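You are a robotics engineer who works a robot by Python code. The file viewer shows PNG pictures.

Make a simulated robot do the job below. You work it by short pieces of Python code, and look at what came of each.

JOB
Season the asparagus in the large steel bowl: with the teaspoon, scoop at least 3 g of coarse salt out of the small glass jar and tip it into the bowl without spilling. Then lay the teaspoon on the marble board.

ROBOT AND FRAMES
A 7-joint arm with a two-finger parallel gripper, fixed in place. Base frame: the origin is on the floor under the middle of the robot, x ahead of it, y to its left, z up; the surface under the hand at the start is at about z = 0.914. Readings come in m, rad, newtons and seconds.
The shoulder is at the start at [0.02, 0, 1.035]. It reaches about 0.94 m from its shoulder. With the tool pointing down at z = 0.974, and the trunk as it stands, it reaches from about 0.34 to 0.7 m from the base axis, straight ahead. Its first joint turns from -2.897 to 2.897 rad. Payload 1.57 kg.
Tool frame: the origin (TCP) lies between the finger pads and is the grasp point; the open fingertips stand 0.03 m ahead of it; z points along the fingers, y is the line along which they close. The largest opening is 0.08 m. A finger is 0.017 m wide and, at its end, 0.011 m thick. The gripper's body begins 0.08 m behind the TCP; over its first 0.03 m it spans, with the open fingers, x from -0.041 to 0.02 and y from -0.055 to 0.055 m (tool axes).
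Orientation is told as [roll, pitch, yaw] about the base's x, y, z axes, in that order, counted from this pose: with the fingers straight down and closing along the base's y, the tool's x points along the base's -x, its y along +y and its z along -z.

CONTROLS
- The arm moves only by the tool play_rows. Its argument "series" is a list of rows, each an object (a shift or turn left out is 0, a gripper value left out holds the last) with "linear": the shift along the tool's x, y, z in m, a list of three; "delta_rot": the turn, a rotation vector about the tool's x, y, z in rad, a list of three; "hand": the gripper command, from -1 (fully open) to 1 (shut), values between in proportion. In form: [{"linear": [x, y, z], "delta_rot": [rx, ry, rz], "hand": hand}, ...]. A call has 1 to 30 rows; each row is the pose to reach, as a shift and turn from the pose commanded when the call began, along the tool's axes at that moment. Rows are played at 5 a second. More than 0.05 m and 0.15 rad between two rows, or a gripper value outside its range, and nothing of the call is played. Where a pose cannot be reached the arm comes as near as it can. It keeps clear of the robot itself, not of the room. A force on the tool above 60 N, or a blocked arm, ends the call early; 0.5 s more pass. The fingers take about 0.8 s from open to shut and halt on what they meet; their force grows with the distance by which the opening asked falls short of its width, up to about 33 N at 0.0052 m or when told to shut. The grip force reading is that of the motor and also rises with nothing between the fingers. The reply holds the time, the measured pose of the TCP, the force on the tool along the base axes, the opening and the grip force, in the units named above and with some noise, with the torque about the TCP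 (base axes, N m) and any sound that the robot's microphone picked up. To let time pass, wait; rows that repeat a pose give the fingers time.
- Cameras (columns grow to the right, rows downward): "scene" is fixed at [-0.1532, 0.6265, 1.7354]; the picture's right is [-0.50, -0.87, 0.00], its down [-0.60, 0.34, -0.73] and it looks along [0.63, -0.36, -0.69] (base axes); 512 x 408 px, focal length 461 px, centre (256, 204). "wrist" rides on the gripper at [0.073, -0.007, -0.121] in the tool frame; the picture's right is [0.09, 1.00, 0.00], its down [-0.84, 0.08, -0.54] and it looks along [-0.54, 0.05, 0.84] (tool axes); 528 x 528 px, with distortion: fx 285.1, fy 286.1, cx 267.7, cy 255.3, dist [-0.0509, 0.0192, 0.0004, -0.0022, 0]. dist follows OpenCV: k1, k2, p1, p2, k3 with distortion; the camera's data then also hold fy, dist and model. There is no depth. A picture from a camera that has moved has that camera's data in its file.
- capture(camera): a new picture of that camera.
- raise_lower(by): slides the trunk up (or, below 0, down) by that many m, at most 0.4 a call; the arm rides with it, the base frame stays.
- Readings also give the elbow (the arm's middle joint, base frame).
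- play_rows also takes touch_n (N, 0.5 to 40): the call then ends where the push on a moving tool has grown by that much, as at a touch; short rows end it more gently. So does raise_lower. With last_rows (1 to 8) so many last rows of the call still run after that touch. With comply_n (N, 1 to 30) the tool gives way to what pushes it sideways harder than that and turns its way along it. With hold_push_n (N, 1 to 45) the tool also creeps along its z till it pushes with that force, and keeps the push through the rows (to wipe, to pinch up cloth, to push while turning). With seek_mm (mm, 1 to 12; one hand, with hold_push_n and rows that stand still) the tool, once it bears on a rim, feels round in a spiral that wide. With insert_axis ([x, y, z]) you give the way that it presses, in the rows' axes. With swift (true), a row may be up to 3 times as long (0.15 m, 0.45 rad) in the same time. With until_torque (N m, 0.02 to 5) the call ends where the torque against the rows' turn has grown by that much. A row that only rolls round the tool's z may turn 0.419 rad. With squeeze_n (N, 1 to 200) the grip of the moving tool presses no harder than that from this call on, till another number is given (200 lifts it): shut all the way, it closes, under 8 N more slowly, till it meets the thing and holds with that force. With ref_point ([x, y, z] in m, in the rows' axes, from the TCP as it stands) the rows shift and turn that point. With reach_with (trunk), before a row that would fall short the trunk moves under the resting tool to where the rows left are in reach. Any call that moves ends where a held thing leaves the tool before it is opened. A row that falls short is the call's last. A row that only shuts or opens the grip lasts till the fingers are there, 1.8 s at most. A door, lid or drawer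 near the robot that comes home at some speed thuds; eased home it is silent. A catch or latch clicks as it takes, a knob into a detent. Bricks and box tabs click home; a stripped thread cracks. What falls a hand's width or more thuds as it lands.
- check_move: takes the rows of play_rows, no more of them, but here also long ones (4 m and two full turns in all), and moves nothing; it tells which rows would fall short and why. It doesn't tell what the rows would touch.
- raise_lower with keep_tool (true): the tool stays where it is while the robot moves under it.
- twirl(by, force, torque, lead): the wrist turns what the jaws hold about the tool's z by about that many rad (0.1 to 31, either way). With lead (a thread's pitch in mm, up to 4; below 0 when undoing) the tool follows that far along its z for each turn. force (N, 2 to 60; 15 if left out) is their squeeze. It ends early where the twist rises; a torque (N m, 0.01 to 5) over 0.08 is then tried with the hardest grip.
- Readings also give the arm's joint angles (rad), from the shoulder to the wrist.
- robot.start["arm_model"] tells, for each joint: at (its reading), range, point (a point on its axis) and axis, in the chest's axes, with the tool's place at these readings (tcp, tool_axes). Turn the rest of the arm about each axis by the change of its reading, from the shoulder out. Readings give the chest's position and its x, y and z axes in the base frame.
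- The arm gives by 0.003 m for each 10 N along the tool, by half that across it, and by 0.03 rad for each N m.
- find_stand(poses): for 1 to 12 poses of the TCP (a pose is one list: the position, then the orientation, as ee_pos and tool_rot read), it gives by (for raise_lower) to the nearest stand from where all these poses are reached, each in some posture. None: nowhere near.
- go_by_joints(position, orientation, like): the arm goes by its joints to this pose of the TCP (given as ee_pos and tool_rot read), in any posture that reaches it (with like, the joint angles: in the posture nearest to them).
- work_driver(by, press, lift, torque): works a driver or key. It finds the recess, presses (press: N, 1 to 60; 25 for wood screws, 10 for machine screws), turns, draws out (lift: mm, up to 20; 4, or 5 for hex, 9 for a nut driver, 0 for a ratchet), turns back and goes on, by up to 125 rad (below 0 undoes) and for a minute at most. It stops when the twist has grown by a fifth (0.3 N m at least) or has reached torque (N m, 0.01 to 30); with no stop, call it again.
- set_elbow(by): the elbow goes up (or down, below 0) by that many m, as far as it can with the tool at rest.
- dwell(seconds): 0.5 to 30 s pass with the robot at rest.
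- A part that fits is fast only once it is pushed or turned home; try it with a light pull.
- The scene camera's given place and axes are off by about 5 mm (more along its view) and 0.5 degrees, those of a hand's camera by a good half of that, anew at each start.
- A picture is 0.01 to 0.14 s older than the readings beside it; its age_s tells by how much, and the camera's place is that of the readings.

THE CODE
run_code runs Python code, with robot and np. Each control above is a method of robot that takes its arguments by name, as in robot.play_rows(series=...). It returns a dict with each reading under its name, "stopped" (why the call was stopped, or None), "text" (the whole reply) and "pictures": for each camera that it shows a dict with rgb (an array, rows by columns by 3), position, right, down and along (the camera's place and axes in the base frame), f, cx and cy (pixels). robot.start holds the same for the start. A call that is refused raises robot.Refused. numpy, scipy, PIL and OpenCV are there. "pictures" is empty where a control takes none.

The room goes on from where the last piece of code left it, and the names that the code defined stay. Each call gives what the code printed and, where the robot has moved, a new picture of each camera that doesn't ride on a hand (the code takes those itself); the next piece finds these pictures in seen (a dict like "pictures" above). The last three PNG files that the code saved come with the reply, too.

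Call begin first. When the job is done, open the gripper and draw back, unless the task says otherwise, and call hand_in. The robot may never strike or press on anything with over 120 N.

Request:
begin()

```text
The code runs in /workdir/runs/start0.
time: 0.0
ee_pos: [0.3912, -0.1606, 1.2141]
tool_rot: [0.002, 0.0, 0.001]
wrist_force: [-0.8, 0.6, 0.2]
moment: [-0.03, 0.0, 0.02]
width: 0.0798
grasp_force: 0.1
joint angles: [0.419, 0.054, 0.012, 1.487, 0.0, 1.6, -0.407]
elbow: [0.0722, -0.0208, 1.3924]
trunk travel left (down, up): [-0.05, 0.065]
chest position: [-0.0005, 0.0005, 1.035]
chest axes: [[1.0, 0.0, 0.0], [0.0, 1.0, 0.0], [0.0, 0.0, 1.0]]
at 0 s; pictures: scene
```

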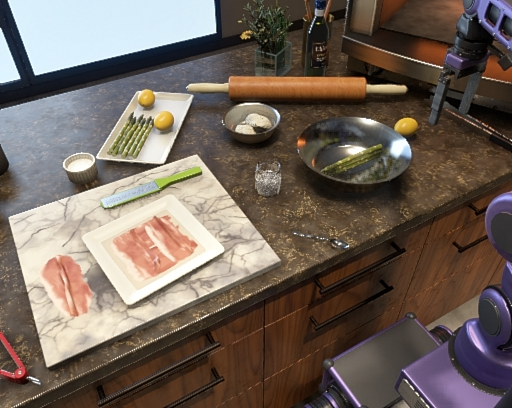

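```python
from PIL import Image
import cv2, json
print({k:(v if k!='pictures' else list(v)) for k,v in robot.start.items()})
s=robot.capture(camera='scene'); w=robot.capture(camera='wrist')
print(w['text'])
print({k:v for k,v in w['pictures']['wrist'].items() if k!='rgb'})
print({k:v for k,v in s['pictures']['scene'].items() if k!='rgb'})
Image.fromarray(s['pictures']['scene']['rgb']).resize((1536,1224),Image.LANCZOS).save('s.png')
Image.fromarray(w['pictures']['wrist']['rgb']).resize((1056,1056),Image.LANCZOS).save('w.png')
```

```text
{'stopped': None, 'text': 'time: 0.0\nee_pos: [0.3912, -0.1606, 1.2141]\ntool_rot: [0.002, 0.0, 0.001]\nwrist_force: [-0.8, 0.6, 0.2]\nmoment: [-0.03, 0.0, 0.02]\nwidth: 0.0798\ngrasp_force: 0.1\njoint angles: [0.419, 0.054, 0.012, 1.487, 0.0, 1.6, -0.407]\nelbow: [0.0722, -0.0208, 1.3924]\ntrunk travel left (down, up): [-0.05, 0.065]\nchest position: [-0.0005, 0.0005, 1.035]\nchest axes: [[1.0, 0.0, 0.0], [0.0, 1.0, 0.0], [0.0, 0.0, 1.0]]', 'time': 0.0, 'ee_pos': [0.3912, -0.1606, 1.2141], 'tool_rot': [0.002, 0.0, 0.001], 'wrist_force': [-0.8, 0.6, 0.2], 'moment': [-0.03, 0.0, 0.02], 'width': 0.0798, 'grasp_force': 0.1, 'joint angles': [0.419, 0.054, 0.012, 1.487, 0.0, 1.6, -0.407], 'elbow': [0.0722, -0.0208, 1.3924], 'trunk travel left (down, up)': [-0.05, 0.065], 'chest position': [-0.0005, 0.0005, 1.035], 'chest axes': [[1.0, 0.0, 0.0], [0.0, 1.0, 0.0], [0.0, 0.0, 1.0]], 'pictures': ['scene', 'wrist'], 'arm_model': {'at': [0.41923, 0.05428, 0.01187, 1.4872, -0.0007, 1.60012, -0.40736], 'range': [[-2.86234, 2.86234], [-1.46608, 2.05949], [-2.56563, 2.56563], [0.03491, 2.56563], [-2.86234, 2.86234], [-2.00713, 2.00713], [-3.00197, 3.00197]], 'point': [[0.02, 0.0, -0.15], [0.02, 0.0, 0.0], [0.0253, -0.0024, 0.1078], [0.0708, -0.0222, 0.3575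], [0.1726, -0.0661, 0.3968], [0.3911, -0.1604, 0.4038], [0.3911, -0.1604, 0.3338]], 'axis': [[0.0, 0.0, -1.0], [0.407, 0.9134, 0.0], [0.0495, -0.0221, 0.9985], [0.3962, 0.9182, 0.0006], [0.9178, -0.396, 0.0293], [0.3962, 0.9182, -0.0001], [0.0, -0.0001, -1.0]], 'slides': [False, False, False, False, False, False, False], 'tcp': [0.3911, -0.1604, 0.1788], 'tool_axes': [[-1.0, 0.0001, 0.0], [0.0001, 1.0, -0.0001], [0.0, -0.0001, -1.0]]}}
taken
{'position': array([ 0.3176, -0.1675,  1.335 ]), 'right': array([-9.170e-02,  9.958e-01, -9.000e-04]), 'down': array([0.8372, 0.0776, 0.5413]), 'along': array([ 0.5391,  0.0489, -0.8409]), 'f': 285.1, 'cx': 267.7, 'cy': 255.3, 'fy': 286.1, 'dist': array([-0.0509,  0.0192,  0.0004, -0.0022,  0.    ]), 'model': 'radial', 'age_s': 0.036}
{'position': array([-0.1532,  0.6265,  1.7354]), 'right': array([-0.4968, -0.8679,  0.    ]), 'down': array([-0.5959,  0.3411, -0.727 ]), 'along': array([ 0.6309, -0.3612, -0.6866]), 'f': 461.4, 'cx': 256.0, 'cy': 204.0, 'age_s': 0.092}
at 0 s; pictures: s.png, w.png
```

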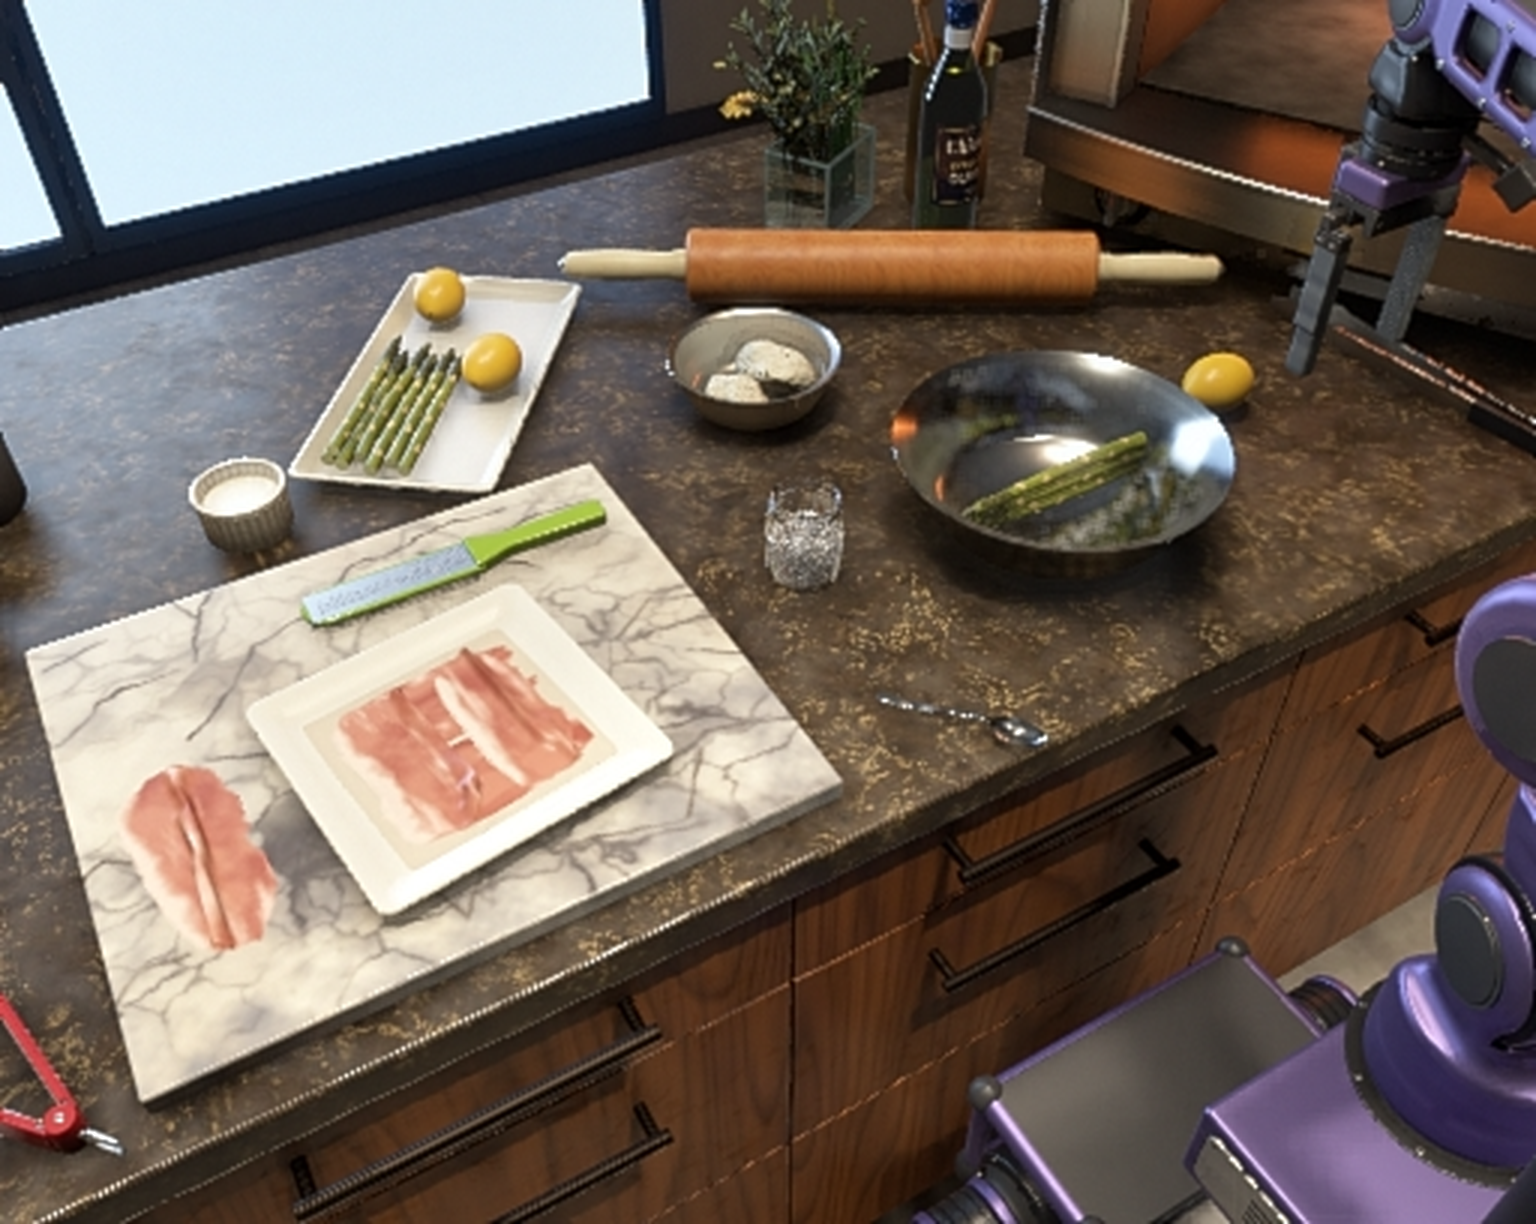

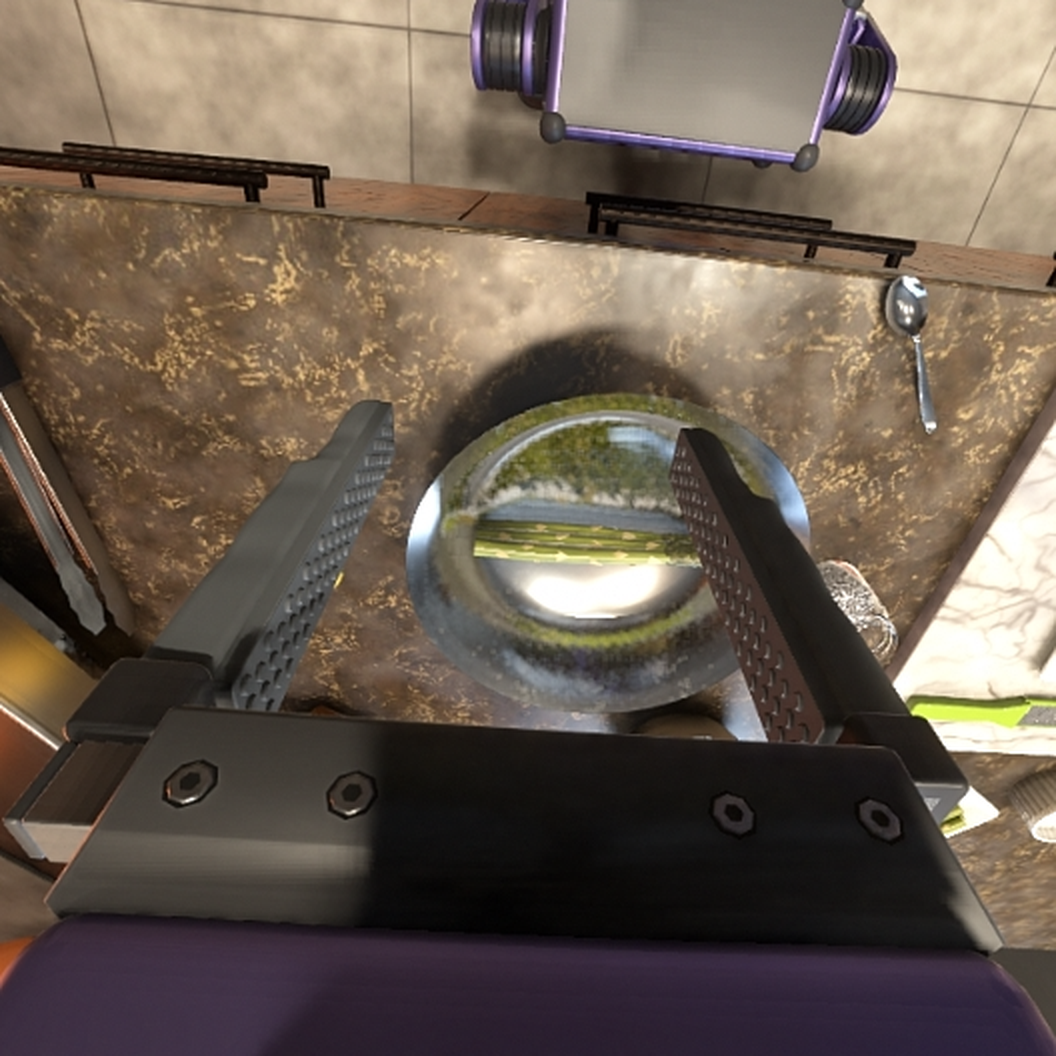

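```python
from scipy.spatial.transform import Rotation as Rot
np.set_printoptions(precision=4,suppress=True)
R0=np.diag([-1.,1,-1])
def Rof(rpy): return Rot.from_euler('xyz',rpy).as_matrix()@R0
def rpyof(R): return Rot.from_matrix(R@R0.T).as_euler('xyz')
def ray(p,u,v):
    if 'dist' in p:
        K=np.array([[p['f'],0,p['cx']],[0,p['fy'],p['cy']],[0,0,1]])
        x,y=cv2.undistortPoints(np.array([[[u,v]]],float),K,np.array(p['dist']))[0,0]
    else: x,y=(u-p['cx'])/p['f'],(v-p['cy'])/p['f']
    d=x*np.array(p['right'])+y*np.array(p['down'])+np.array(p['along'])
    return np.array(p['position']),d/np.linalg.norm(d)
def onz(p,u,v,z):
    o,d=ray(p,u,v); return o+d*(z-o[2])/d[2]
def proj(p,X):
    X=np.atleast_2d(X)-p['position']
    c=np.stack([X@p['right'],X@p['down'],X@p['along']],1)
    if 'dist' in p:
        K=np.array([[p['f'],0,p['cx']],[0,p['fy'],p['cy']],[0,0,1]])
        return cv2.projectPoints(c,np.zeros(3),np.zeros(3),K,np.array(p['dist']))[0][:,0]
    return c[:,:2]/c[:,2:]*p['f']+[p['cx'],p['cy']]
def tri(obs):
    A=np.zeros((3,3));b=np.zeros(3)
    for p,u,v in obs:
        o,d=ray(p,u,v);M=np.eye(3)-np.outer(d,d);A+=M;b+=M@o
    X=np.linalg.solve(A,b)
    return X,[ (proj(p,X)[0]-[u,v]).round(1) for p,u,v in obs]
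S0=s['pictures']['scene'];W0=w['pictures']['wrist']
for n,a,b in [('spoon tip',(1046,741),(908,277)),('handle end',(881,699),(931,433))]:
    print(n,onz(S0,a[0]/3,a[1]/3,.916),onz(W0,b[0]/2,b[1]/2,.916),tri([(S0,a[0]/3,a[1]/3),(W0,b[0]/2,b[1]/2)]))
print('jar base',onz(S0,804/3,568/3,.914))
print('bowl',onz(S0,1064/3,450/3,.98),onz(W0,608/2,550/2,.98))
for a in [(843,783),(590,464),(27,652),(140,1100)]: print(onz(S0,a[0]/3,a[1]/3,.93))
```

```text
spoon tip [0.3634 0.0793 0.916 ] [0.3668 0.1018 0.916 ] (array([0.3602, 0.0896, 0.9303]), [array([-1.8, -1.5]), array([-0.5, -4.1])])
handle end [0.4655 0.167  0.916 ] [0.4808 0.1742 0.916 ] (array([0.4725, 0.1678, 0.9182]), [array([-1.8, -2.3]), array([-0.6, -4.4])])
jar base [0.6353 0.138  0.914 ]
bowl [ 0.5933 -0.1103  0.98  ] [ 0.5761 -0.0874  0.98  ]
[0.397  0.2467 0.93  ]
[0.8501 0.2481 0.93  ]
[0.848  0.7554 0.93  ]
[0.3988 0.757  0.93  ]
at 0 s; pictures: none, as the robot has not moved
```

```python
class St: pass
st=St(); st.p=np.array(robot.start['ee_pos']); st.R=Rof([0,0,0]); st.r=robot.start
def sync(r):
    st.p=np.array(r['ee_pos']); st.R=Rof(r['tool_rot'])
def rows_for(poses,hand=None):
    rows=[]
    for p,R in poses:
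        d={'linear':[float(x) for x in st.R.T@(np.array(p)-st.p)],'delta_rot':[float(x) for x in Rot.from_matrix(st.R.T@R).as_rotvec()]}
        if hand is not None: d['hand']=hand
        rows.append(d)
    return rows
def brief(r):
    print('t',r['time'],'p',r['ee_pos'],'rot',r['tool_rot'],'F',r['wrist_force'],'M',r['moment'],'w',r['width'],'g',r['grasp_force'],'stop',r['stopped'])
def play(poses,hand=None,quiet=False,**kw):
    for i in range(0,len(poses),30):
        ch=poses[i:i+30]
        r=robot.play_rows(series=rows_for(ch,hand),**kw); st.r=r
        if r['stopped']:
            sync(r); brief(r); print(r['text']); return r
        st.p=np.array(ch[-1][0],float); st.R=ch[-1][1]
        e=np.linalg.norm(st.p-r['ee_pos'])
        if e>0.004: print('DEV',e,r['text'])
        elif 'sound' in r['text'].lower() or 'heard' in r['text'].lower(): print(r['text'])
    if not quiet: brief(r)
    return r
def interp(p0,R0_,p1,R1,ds=0.03,da=0.1,smooth=True):
    p0=np.array(p0,float);p1=np.array(p1,float)
    rv=Rot.from_matrix(R0_.T@R1).as_rotvec()
    k=1.5 if smooth else 1
    n=max(1,int(np.ceil(k*max(np.linalg.norm(p1-p0)/ds,np.linalg.norm(rv)/da))))
    out=[]
    for i in range(1,n+1):
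        t=i/n
        if smooth: t=t*t*(3-2*t)
        out.append((p0+(p1-p0)*t,R0_@Rot.from_rotvec(rv*t).as_matrix()))
    return out
def goto(p,R=None,ds=0.04,da=0.12,hand=None,smooth=True,**kw):
    if R is None: R=st.R
    return play(interp(st.p,st.R,p,R,ds,da,smooth),hand=hand,**kw)
def check(poses):
    r=robot.check_move(series=rows_for(poses)); print(r['text']); return r
def cap(c='wrist',name=None,scale=2,crop=None):
    p=robot.capture(camera=c)['pictures'][c]
    if name: show(p,name,scale,crop)
    return p
def show(p,name,scale=2,crop=None):
    im=Image.fromarray(p['rgb'] if isinstance(p,dict) else p)
    if crop: im=im.crop(crop)
    im.resize((int(im.width*scale),int(im.height*scale)),Image.LANCZOS).save(name)
goto([0.46,0.15,1.08],Rof([0,0,0.6]))
W1=cap('wrist','w.png')
print(st.r['joint angles'])
```

```text
t 3.1 p [0.4607, 0.1513, 1.0796] rot [-0.002, 0.002, 0.596] F [0.4, 0.1, 0.1] M [0.02, 0.05, -0.05] w 0.0798 g 0.1 stop None
[-0.033, 0.257, 0.358, 1.634, -0.094, 1.272, -0.187]
at 3 s; pictures: scene, w.png
```

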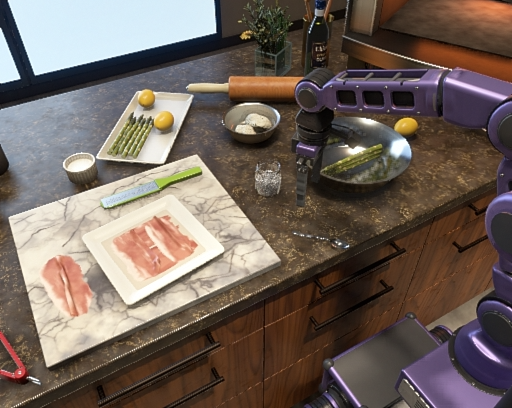

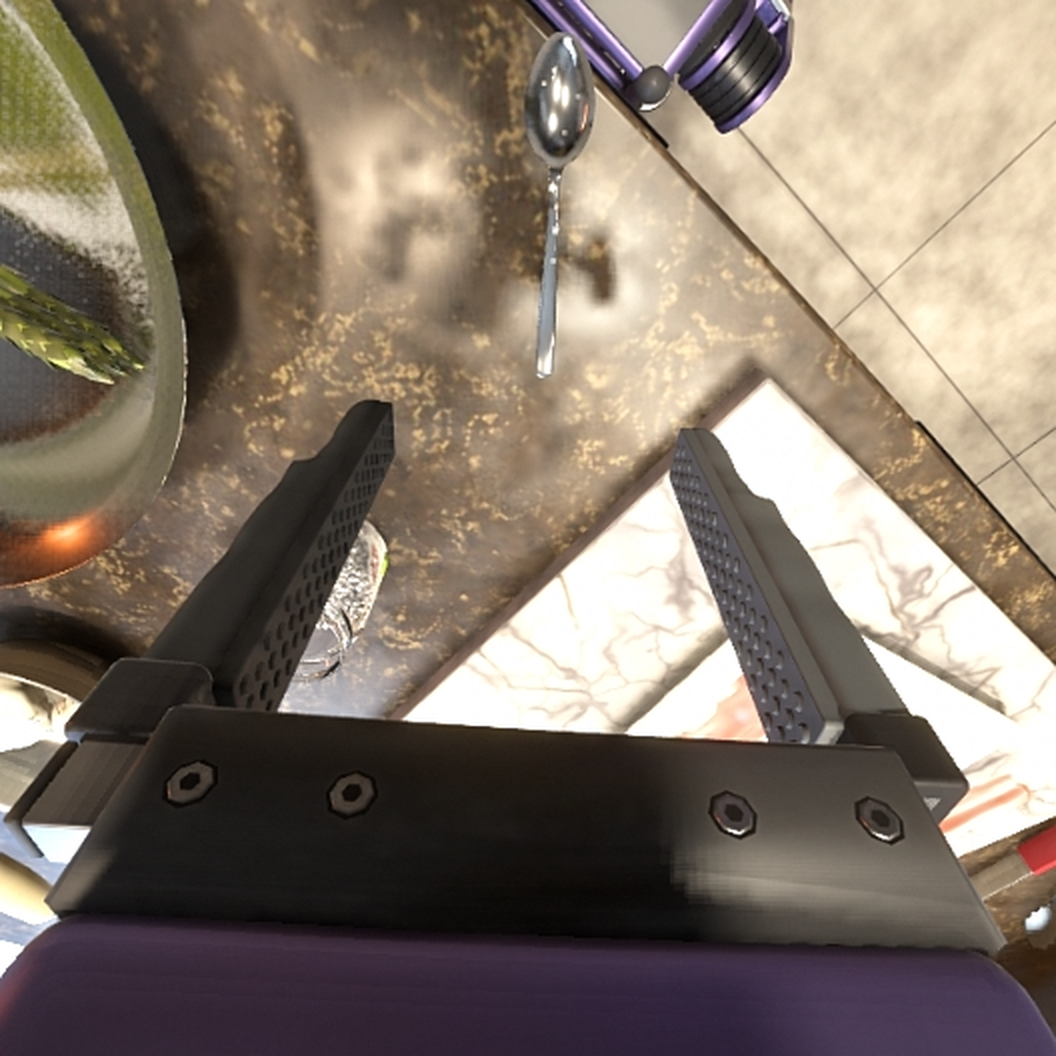

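```python
goto([0.60,0.14,1.07],Rof([0,0,0]))
J1=cap('wrist','j1.png')
goto([0.69,0.14,1.07],Rof([0,0,0]))
J2=cap('wrist','j2.png')
print(st.r['joint angles'])
```

```text
t 5.2 p [0.5987, 0.139, 1.0695] rot [0.0, -0.002, -0.001] F [-0.2, -0.3, 0.3] M [-0.01, 0.03, -0.02] w 0.0798 g 0.0 stop None
DEV 0.019757024067404413 time: 6.4
ee_pos: [0.6703, 0.1409, 1.0712]
tool_rot: [0.0, -0.003, 0.0]
wrist_force: [-0.1, 0.2, 0.2]
moment: [0.0, 0.0, -0.03]
width: 0.0798
grasp_force: 0.1
joint angles: [-0.206, 1.096, 0.079, 0.199, -0.07, 1.843, 0.223]
elbow: [0.35, 0.0737, 1.1651]
out of reach, approached as far as the arm can: row 3 (row 3: the arm is stretched; short by 0.005 m and 0.0 rad)
joints allow a turn about the tool's z of: [2.793, -3.316]
trunk travel left (down, up): [-0.05, 0.065]
chest position: [-0.0, 0.0002, 1.0335]
chest axes: [[1.0, 0.0, 0.0002], [0.0, 1.0, 0.0001], [-0.0002, -0.0001, 1.0]]
t 6.4 p [0.6703, 0.1409, 1.0712] rot [0.0, -0.003, 0.0] F [-0.1, 0.2, 0.2] M [0.0, 0.0, -0.03] w 0.0798 g 0.1 stop None
[-0.206, 1.096, 0.079, 0.199, -0.07, 1.843, 0.223]
at 6 s; pictures: scene, j1.png, j2.png
```

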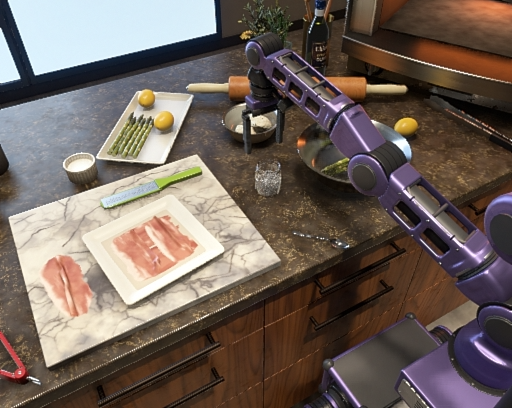

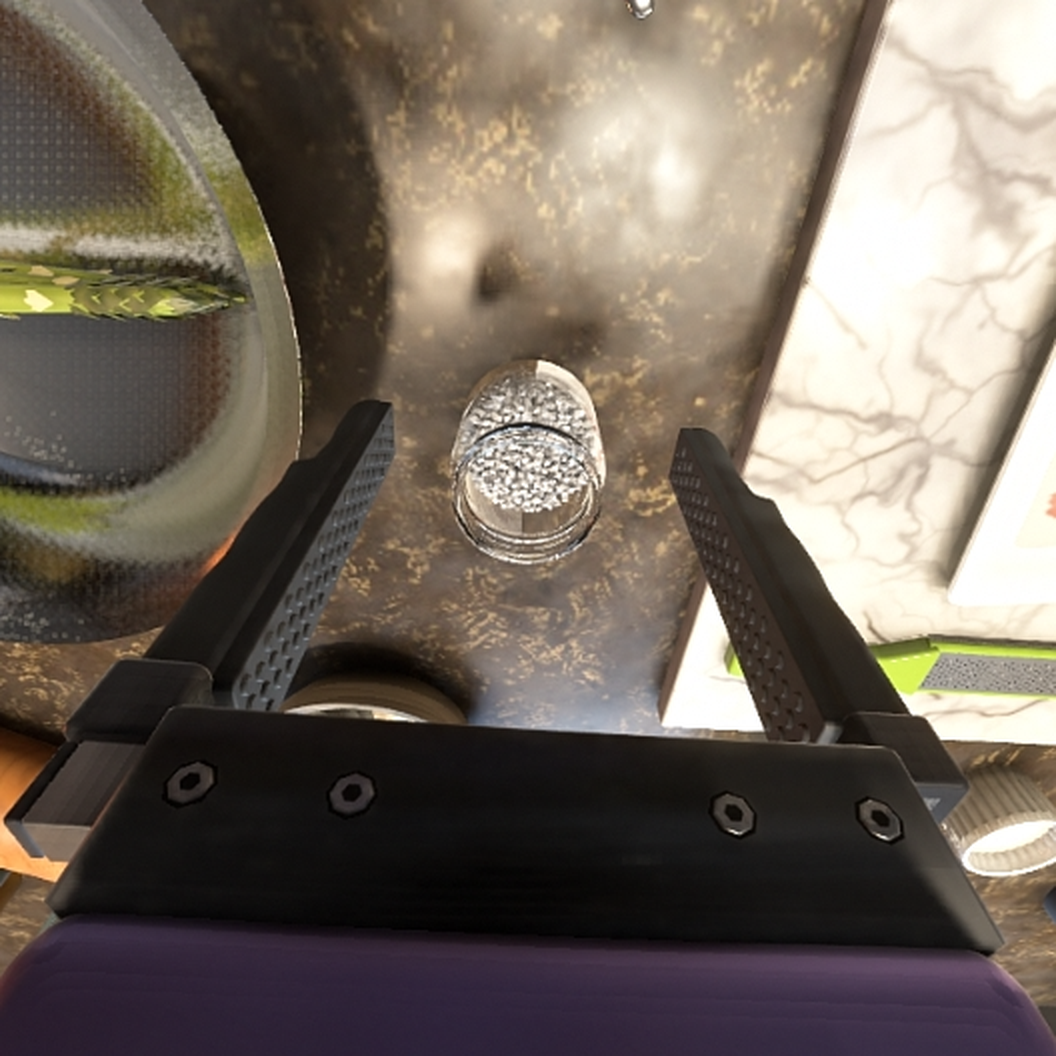

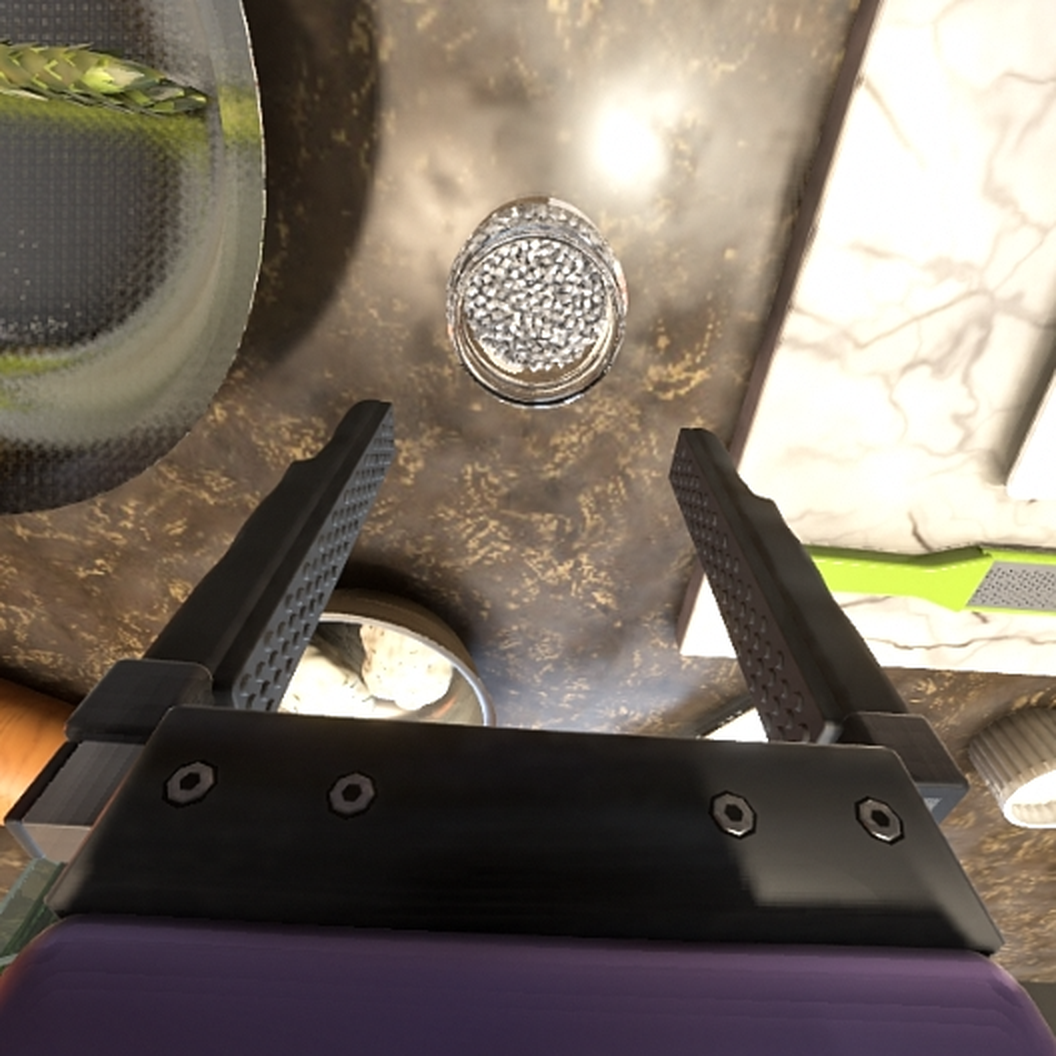

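```python
sync(st.r)
goto([0.60,0.14,1.07],Rof([0,0,0]))
print(st.p, st.r['ee_pos'])
show(J1,'j1.png',7,(204,160,324,300)); show(J2,'j2.png',7,(204,80,334,220))
```

```text
t 7.5 p [0.5976, 0.1411, 1.067] rot [0.0, -0.003, 0.0] F [0.6, 0.1, 0.2] M [0.01, 0.03, 0.02] w 0.0798 g 0.1 stop None
[0.6  0.14 1.07] [0.5976, 0.1411, 1.067]
at 8 s; pictures: scene, j1.png, j2.png
```

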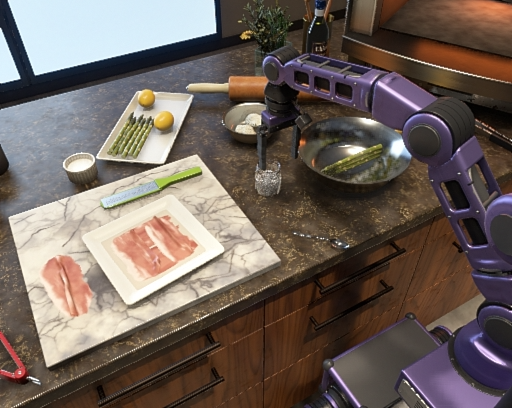

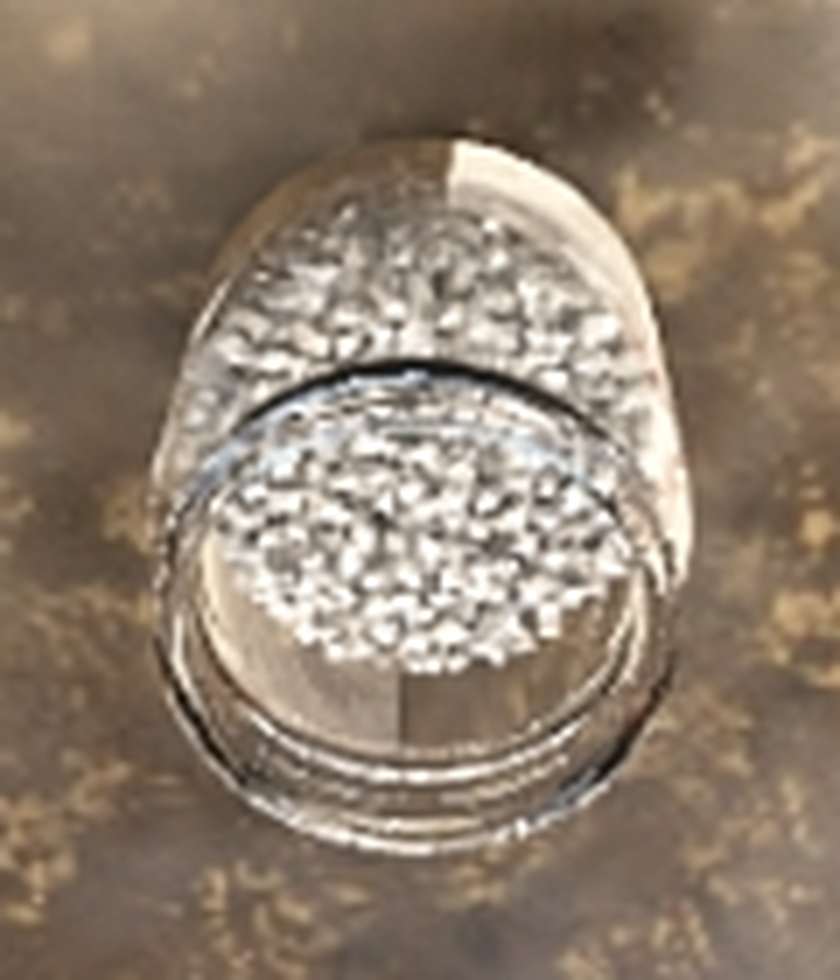

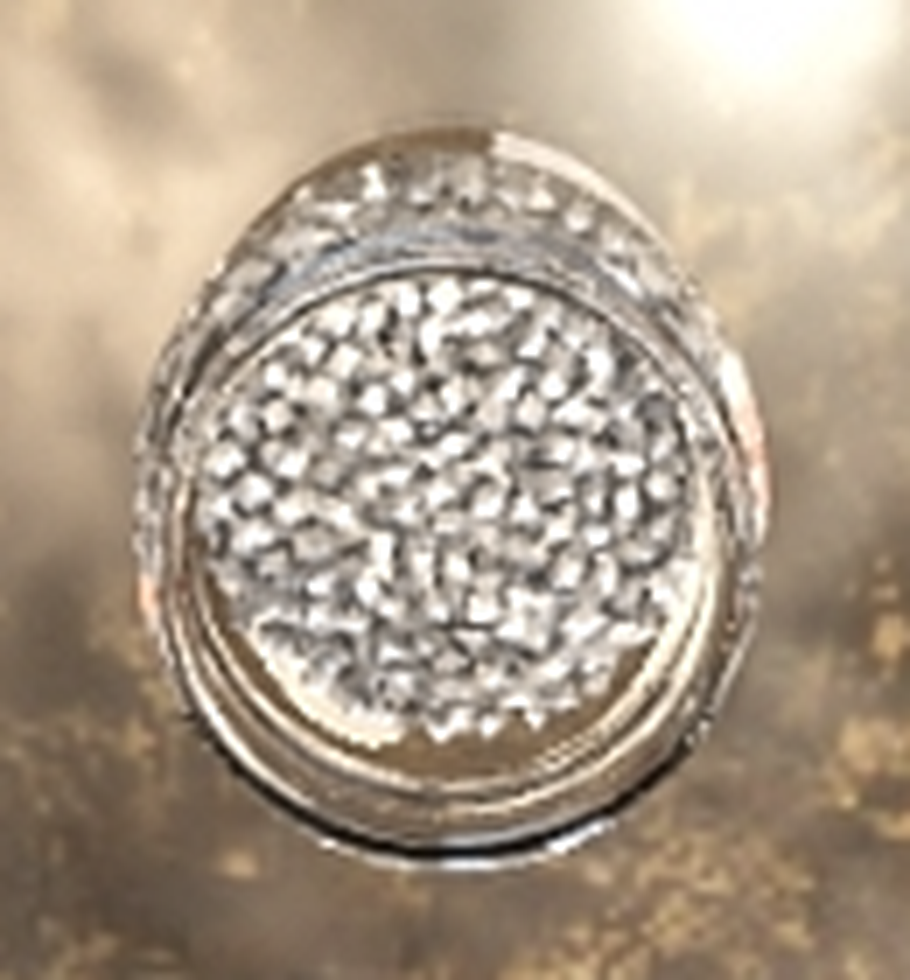

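```python
st.p=st.p+np.array([-0.0012,0.0015,-0.0025]); st.R=Rof([0,-0.002,0])
print(Rof([0,-0.7,0])[:,2])
goto([0.54,0.14,1.05],Rof([0,-0.7,0]))
goto([0.55,0.14,0.985],Rof([0,-0.75,0]))
J3=cap('wrist','j3.png')
print(st.r['joint angles'])
```

```text
[ 0.6442  0.     -0.7648]
t 9.6 p [0.5416, 0.1377, 1.0512] rot [0.003, -0.691, 0.0] F [0.0, 0.0, 0.2] M [-0.01, -0.04, -0.02] w 0.0798 g 0.1 stop None
t 10.7 p [0.5508, 0.1375, 0.986] rot [-0.002, -0.744, 0.004] F [-0.6, -0.6, -0.6] M [0.02, 0.01, 0.0] w 0.0798 g 0.0 stop None
[-0.665, 0.278, -0.356, 2.084, -1.0, 0.171, 1.295]
at 11 s; pictures: scene, j3.png
```

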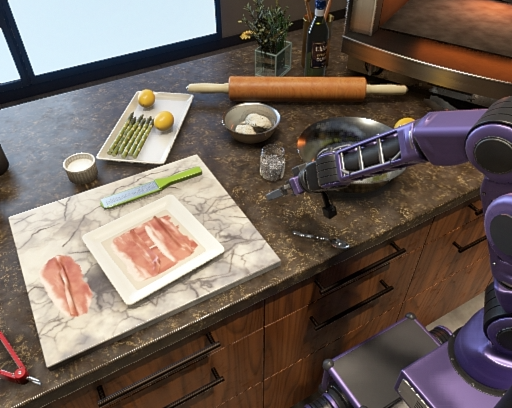

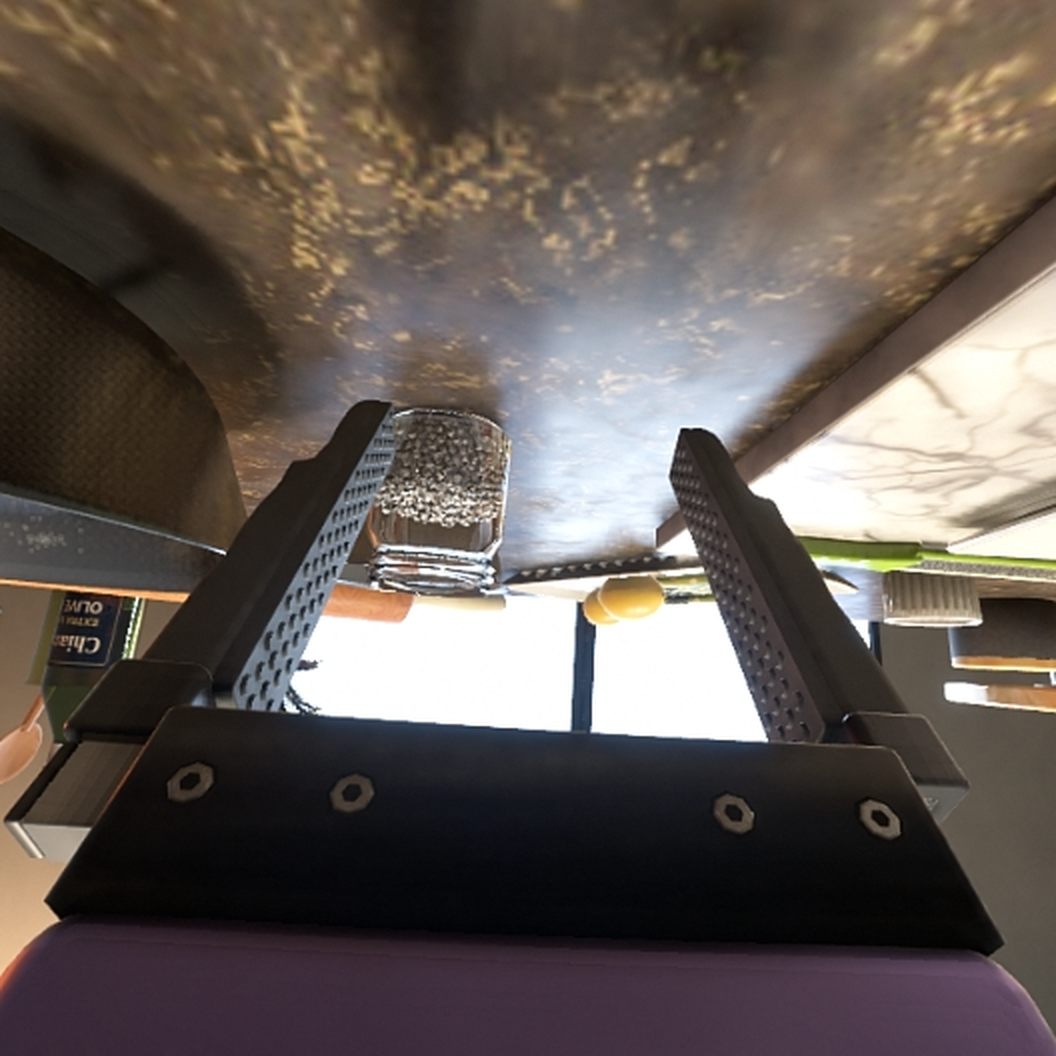

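```python
S1=cap('scene')
a=Image.fromarray(S0['rgb']).crop((230,120,330,220)).resize((700,700),Image.LANCZOS)
b=Image.fromarray(S1['rgb']).crop((230,120,330,220)).resize((700,700),Image.LANCZOS)
im=Image.new('RGB',(1400,700));im.paste(a,(0,0));im.paste(b,(700,0));im.save('s.png')
show(J3,'j3.png',8,(170,190,270,310))
# old rim centre
print(tri([(J1,204+418/7,160+610/7),(J2,204+452/7,80+550/7)]))
print(J3['position'],J3['along'])
print('old',onz(S0,268,189,.914),'new',onz(S1,272,173,.914), onz(J3,222,204,.914))
print(st.r['text'])
```

```text
(array([0.6475, 0.1406, 0.9843]), [array([-0.4, -0. ]), array([0.5, 0.1])])
[0.4154 0.1315 1.0262] [ 0.9662  0.0488 -0.2533]
old [0.6365 0.1373 0.914 ] new [0.6887 0.093  0.914 ] [0.6665 0.0977 0.914 ]
time: 10.7
ee_pos: [0.5508, 0.1375, 0.986]
tool_rot: [-0.002, -0.744, 0.004]
wrist_force: [-0.6, -0.6, -0.6]
moment: [0.02, 0.01, 0.0]
width: 0.0798
grasp_force: 0.0
joint angles: [-0.665, 0.278, -0.356, 2.084, -1.0, 0.171, 1.295]
elbow: [0.1302, 0.0711, 1.3674]
joints allow a turn about the tool's z of: [3.84, -4.538]
trunk travel left (down, up): [-0.048, 0.067]
chest position: [0.0008, 0.0006, 1.0326]
chest axes: [[1.0, 0.0, 0.0001], [0.0, 1.0, 0.0001], [-0.0001, -0.0001, 1.0]]
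at 11 s; pictures: s.png, j3.png
```

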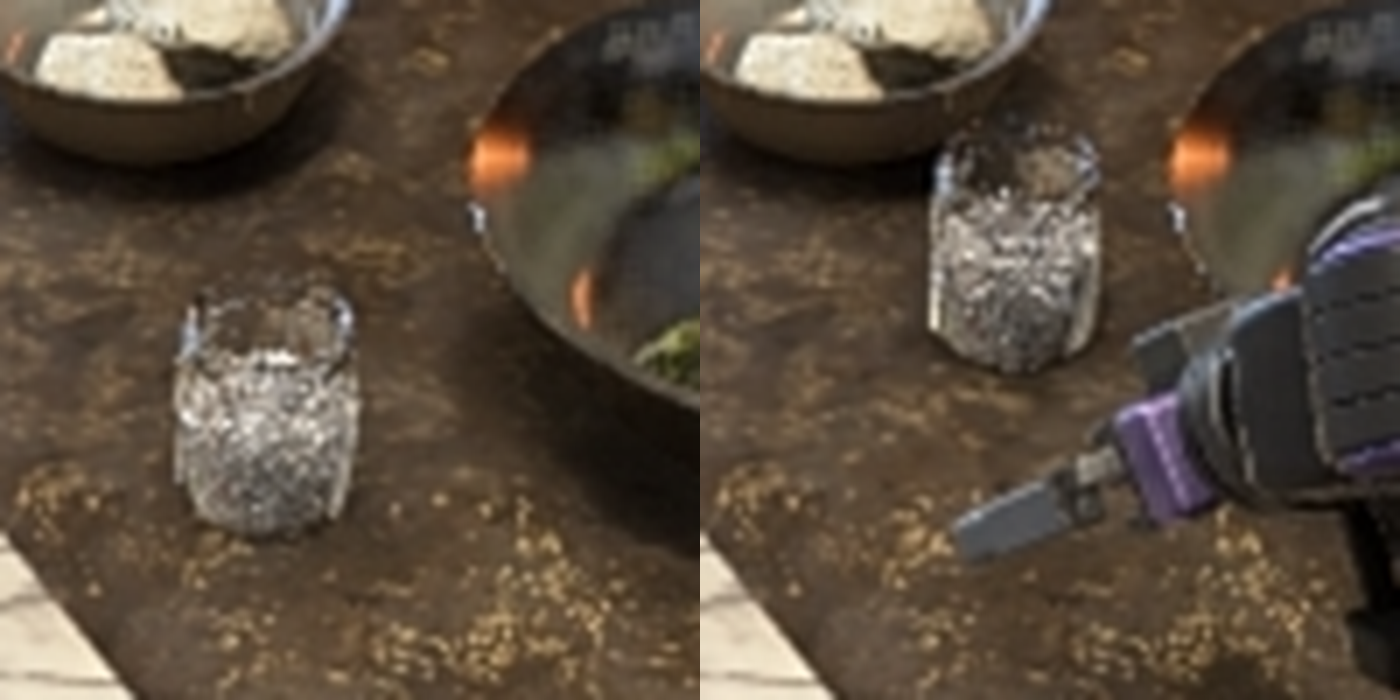

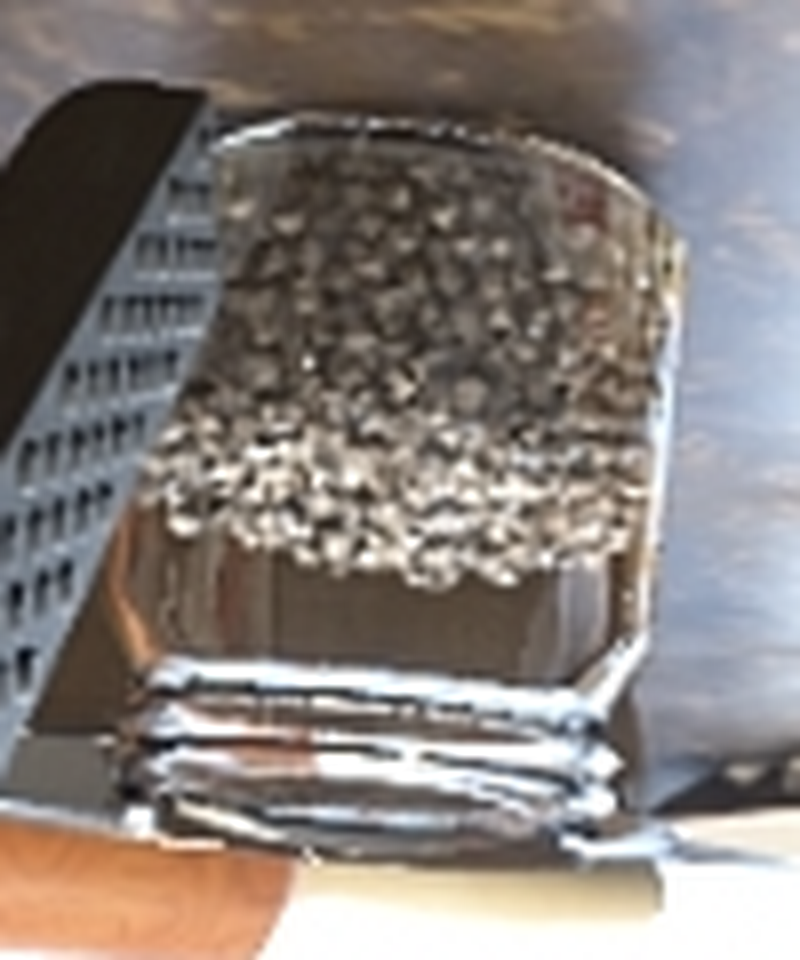

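```python
goto([0.52,0.14,1.06],ds=0.02)
goto([0.55,0.14,1.10],Rof([0,0,0]),ds=0.03,da=0.08)
goto([0.58,0.13,1.10],Rof([0,0,2.2]),ds=0.03,da=0.13)
print(st.r['joint angles'])
goto([0.64,0.135,1.065],ds=0.02)
print(st.r['joint angles'])
J4=cap('wrist','j4.png')
```

```text
t 13.2 p [0.5199, 0.1363, 1.0613] rot [-0.002, -0.744, 0.004] F [0.2, -1.0, 0.5] M [0.01, 0.0, 0.03] w 0.0798 g 0.1 stop None
t 16.5 p [0.5509, 0.1377, 1.0999] rot [0.002, 0.004, 0.005] F [-0.5, -0.1, -0.4] M [-0.02, -0.01, -0.02] w 0.0798 g 0.0 stop None
t 21.9 p [0.5814, 0.1274, 1.1] rot [0.008, 0.0, 2.201] F [0.6, 0.1, 0.1] M [0.03, 0.02, 0.02] w 0.0798 g 0.1 stop None
[-0.033, 0.592, 0.342, 1.072, -0.19, 1.513, -1.864]
DEV 0.0045122056690714155 time: 23.6
ee_pos: [0.6438, 0.1326, 1.0646]
tool_rot: [0.008, -0.001, 2.199]
wrist_force: [0.3, 0.3, 0.5]
moment: [-0.01, -0.02, -0.03]
width: 0.0798
grasp_force: 0.0
joint angles: [-0.089, 0.838, 0.318, 0.74, -0.236, 1.597, -1.895]
elbow: [0.3087, 0.0371, 1.249]
joints allow a turn about the tool's z of: [5.236, -1.222]
trunk travel left (down, up): [-0.048, 0.067]
chest position: [0.0008, 0.0007, 1.0326]
chest axes: [[1.0, 0.0, 0.0], [0.0, 1.0, 0.0], [0.0, 0.0, 1.0]]
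t 23.6 p [0.6438, 0.1326, 1.0646] rot [0.008, -0.001, 2.199] F [0.3, 0.3, 0.5] M [-0.01, -0.02, -0.03] w 0.0798 g 0.0 stop None
[-0.089, 0.838, 0.318, 0.74, -0.236, 1.597, -1.895]
at 24 s; pictures: scene, j4.png
```

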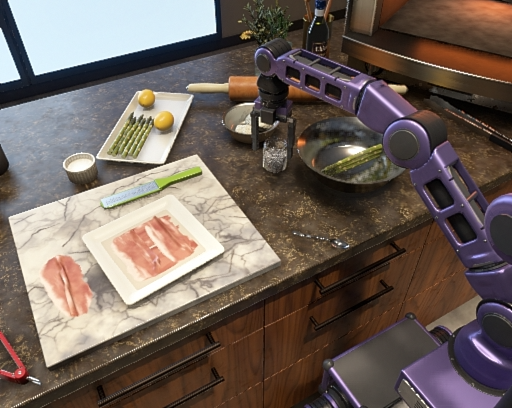

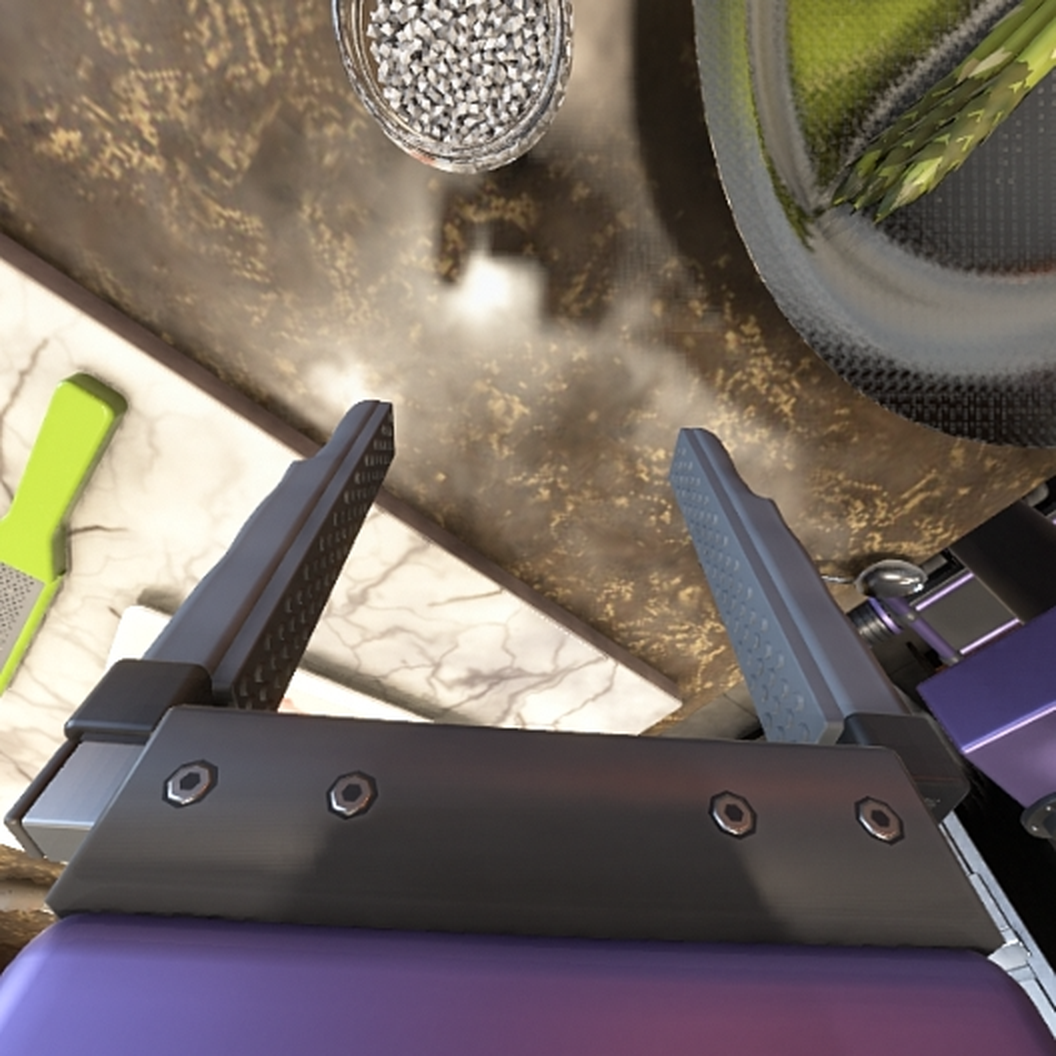

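```python
S2=cap('scene'); Ja=cap('wrist')
r=robot.dwell(seconds=4); brief(r)
S3=cap('scene'); Jb=cap('wrist')
im=Image.new('RGB',(1600,800))
for i,S in enumerate([S0,S1,S2,S3]):
    im.paste(Image.fromarray(S['rgb']).crop((235,125,315,205)).resize((400,400),Image.LANCZOS),(400*i,0))
for i,S in enumerate([J4,Ja,Jb]):
    im.paste(Image.fromarray(S['rgb']).crop((160,0,300,140)).resize((400,400),Image.LANCZOS),(400*i,400))
im.save('s.png')
print(onz(Jb,230,25,.984))
```

```text
t 27.6 p [0.6436, 0.1327, 1.0648] rot [0.008, 0.0, 2.199] F [0.8, 0.2, -0.4] M [0.02, 0.01, 0.01] w 0.0798 g 0.1 stop None
[0.7233 0.0721 0.984 ]
at 28 s; pictures: scene, s.png
```

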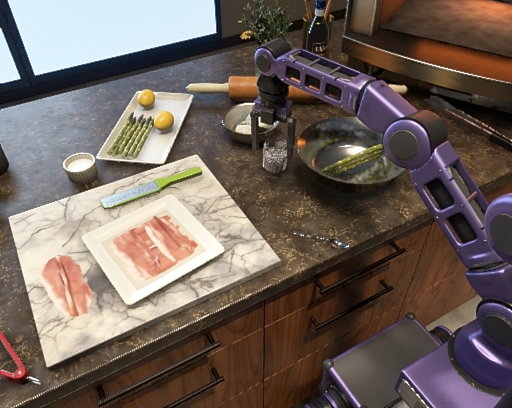

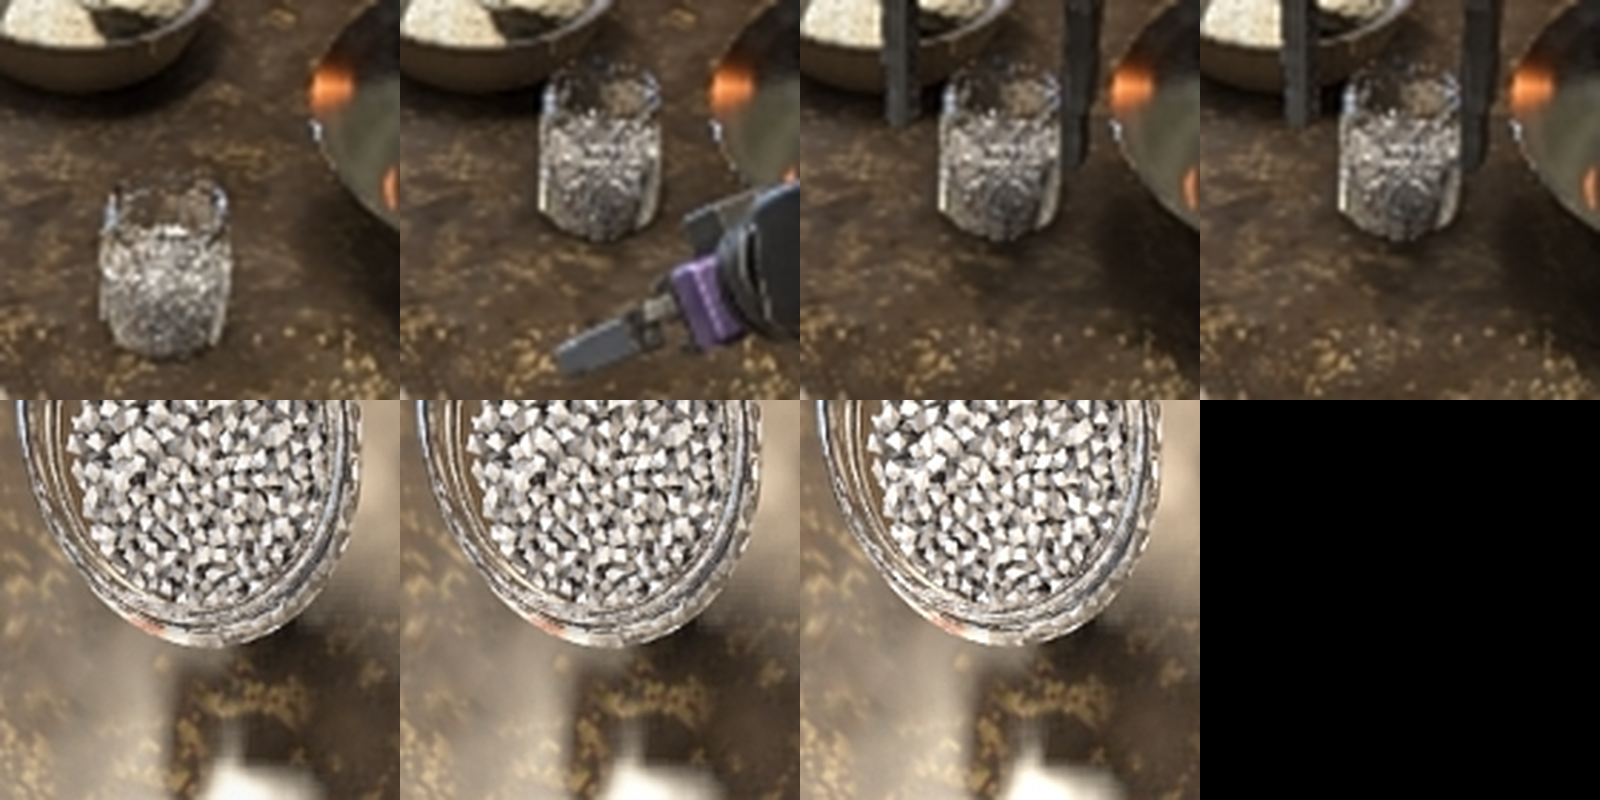

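```python
st.p=st.p+np.array([0.002,-0.0023,0]); 
def Rtool(az,phi,roll=0):
    # tool z points to azimuth az, phi below horizontal; tool +x (camera) on top / forward
    z=np.array([np.cos(az)*np.cos(phi),np.sin(az)*np.cos(phi),-np.sin(phi)])
    x=np.array([np.cos(az)*np.sin(phi),np.sin(az)*np.sin(phi),np.cos(phi)])
    return np.stack([x,np.cross(z,x),z],1)@Rot.from_rotvec([0,0,roll]).as_matrix()
goto([0.66,0.09,1.06],Rtool(np.radians(-25),np.radians(70)),ds=0.02,da=0.08)
print(st.r['joint angles'])
J5=cap('wrist','j5.png')
goto([0.72,0.07,1.05],Rtool(np.radians(-25),np.radians(62)),ds=0.02,da=0.08)
print(st.r['joint angles'])
J6=cap('wrist','j6.png')
```

```text
t 30.3 p [0.6596, 0.0904, 1.0596] rot [0.0, 0.344, 2.71] F [-0.2, 0.1, 1.0] M [-0.02, 0.0, -0.04] w 0.0798 g 0.1 stop None
[-0.017, 0.62, 0.333, 1.178, -0.457, 1.131, -2.297]
t 31.7 p [0.7191, 0.0682, 1.0477] rot [-0.003, 0.486, 2.707] F [0.1, -0.2, -0.5] M [-0.01, -0.01, 0.01] w 0.0798 g 0.1 stop None
[-0.04, 0.731, 0.279, 1.049, -0.552, 1.037, -2.292]
at 32 s; pictures: scene, j5.png, j6.png
```

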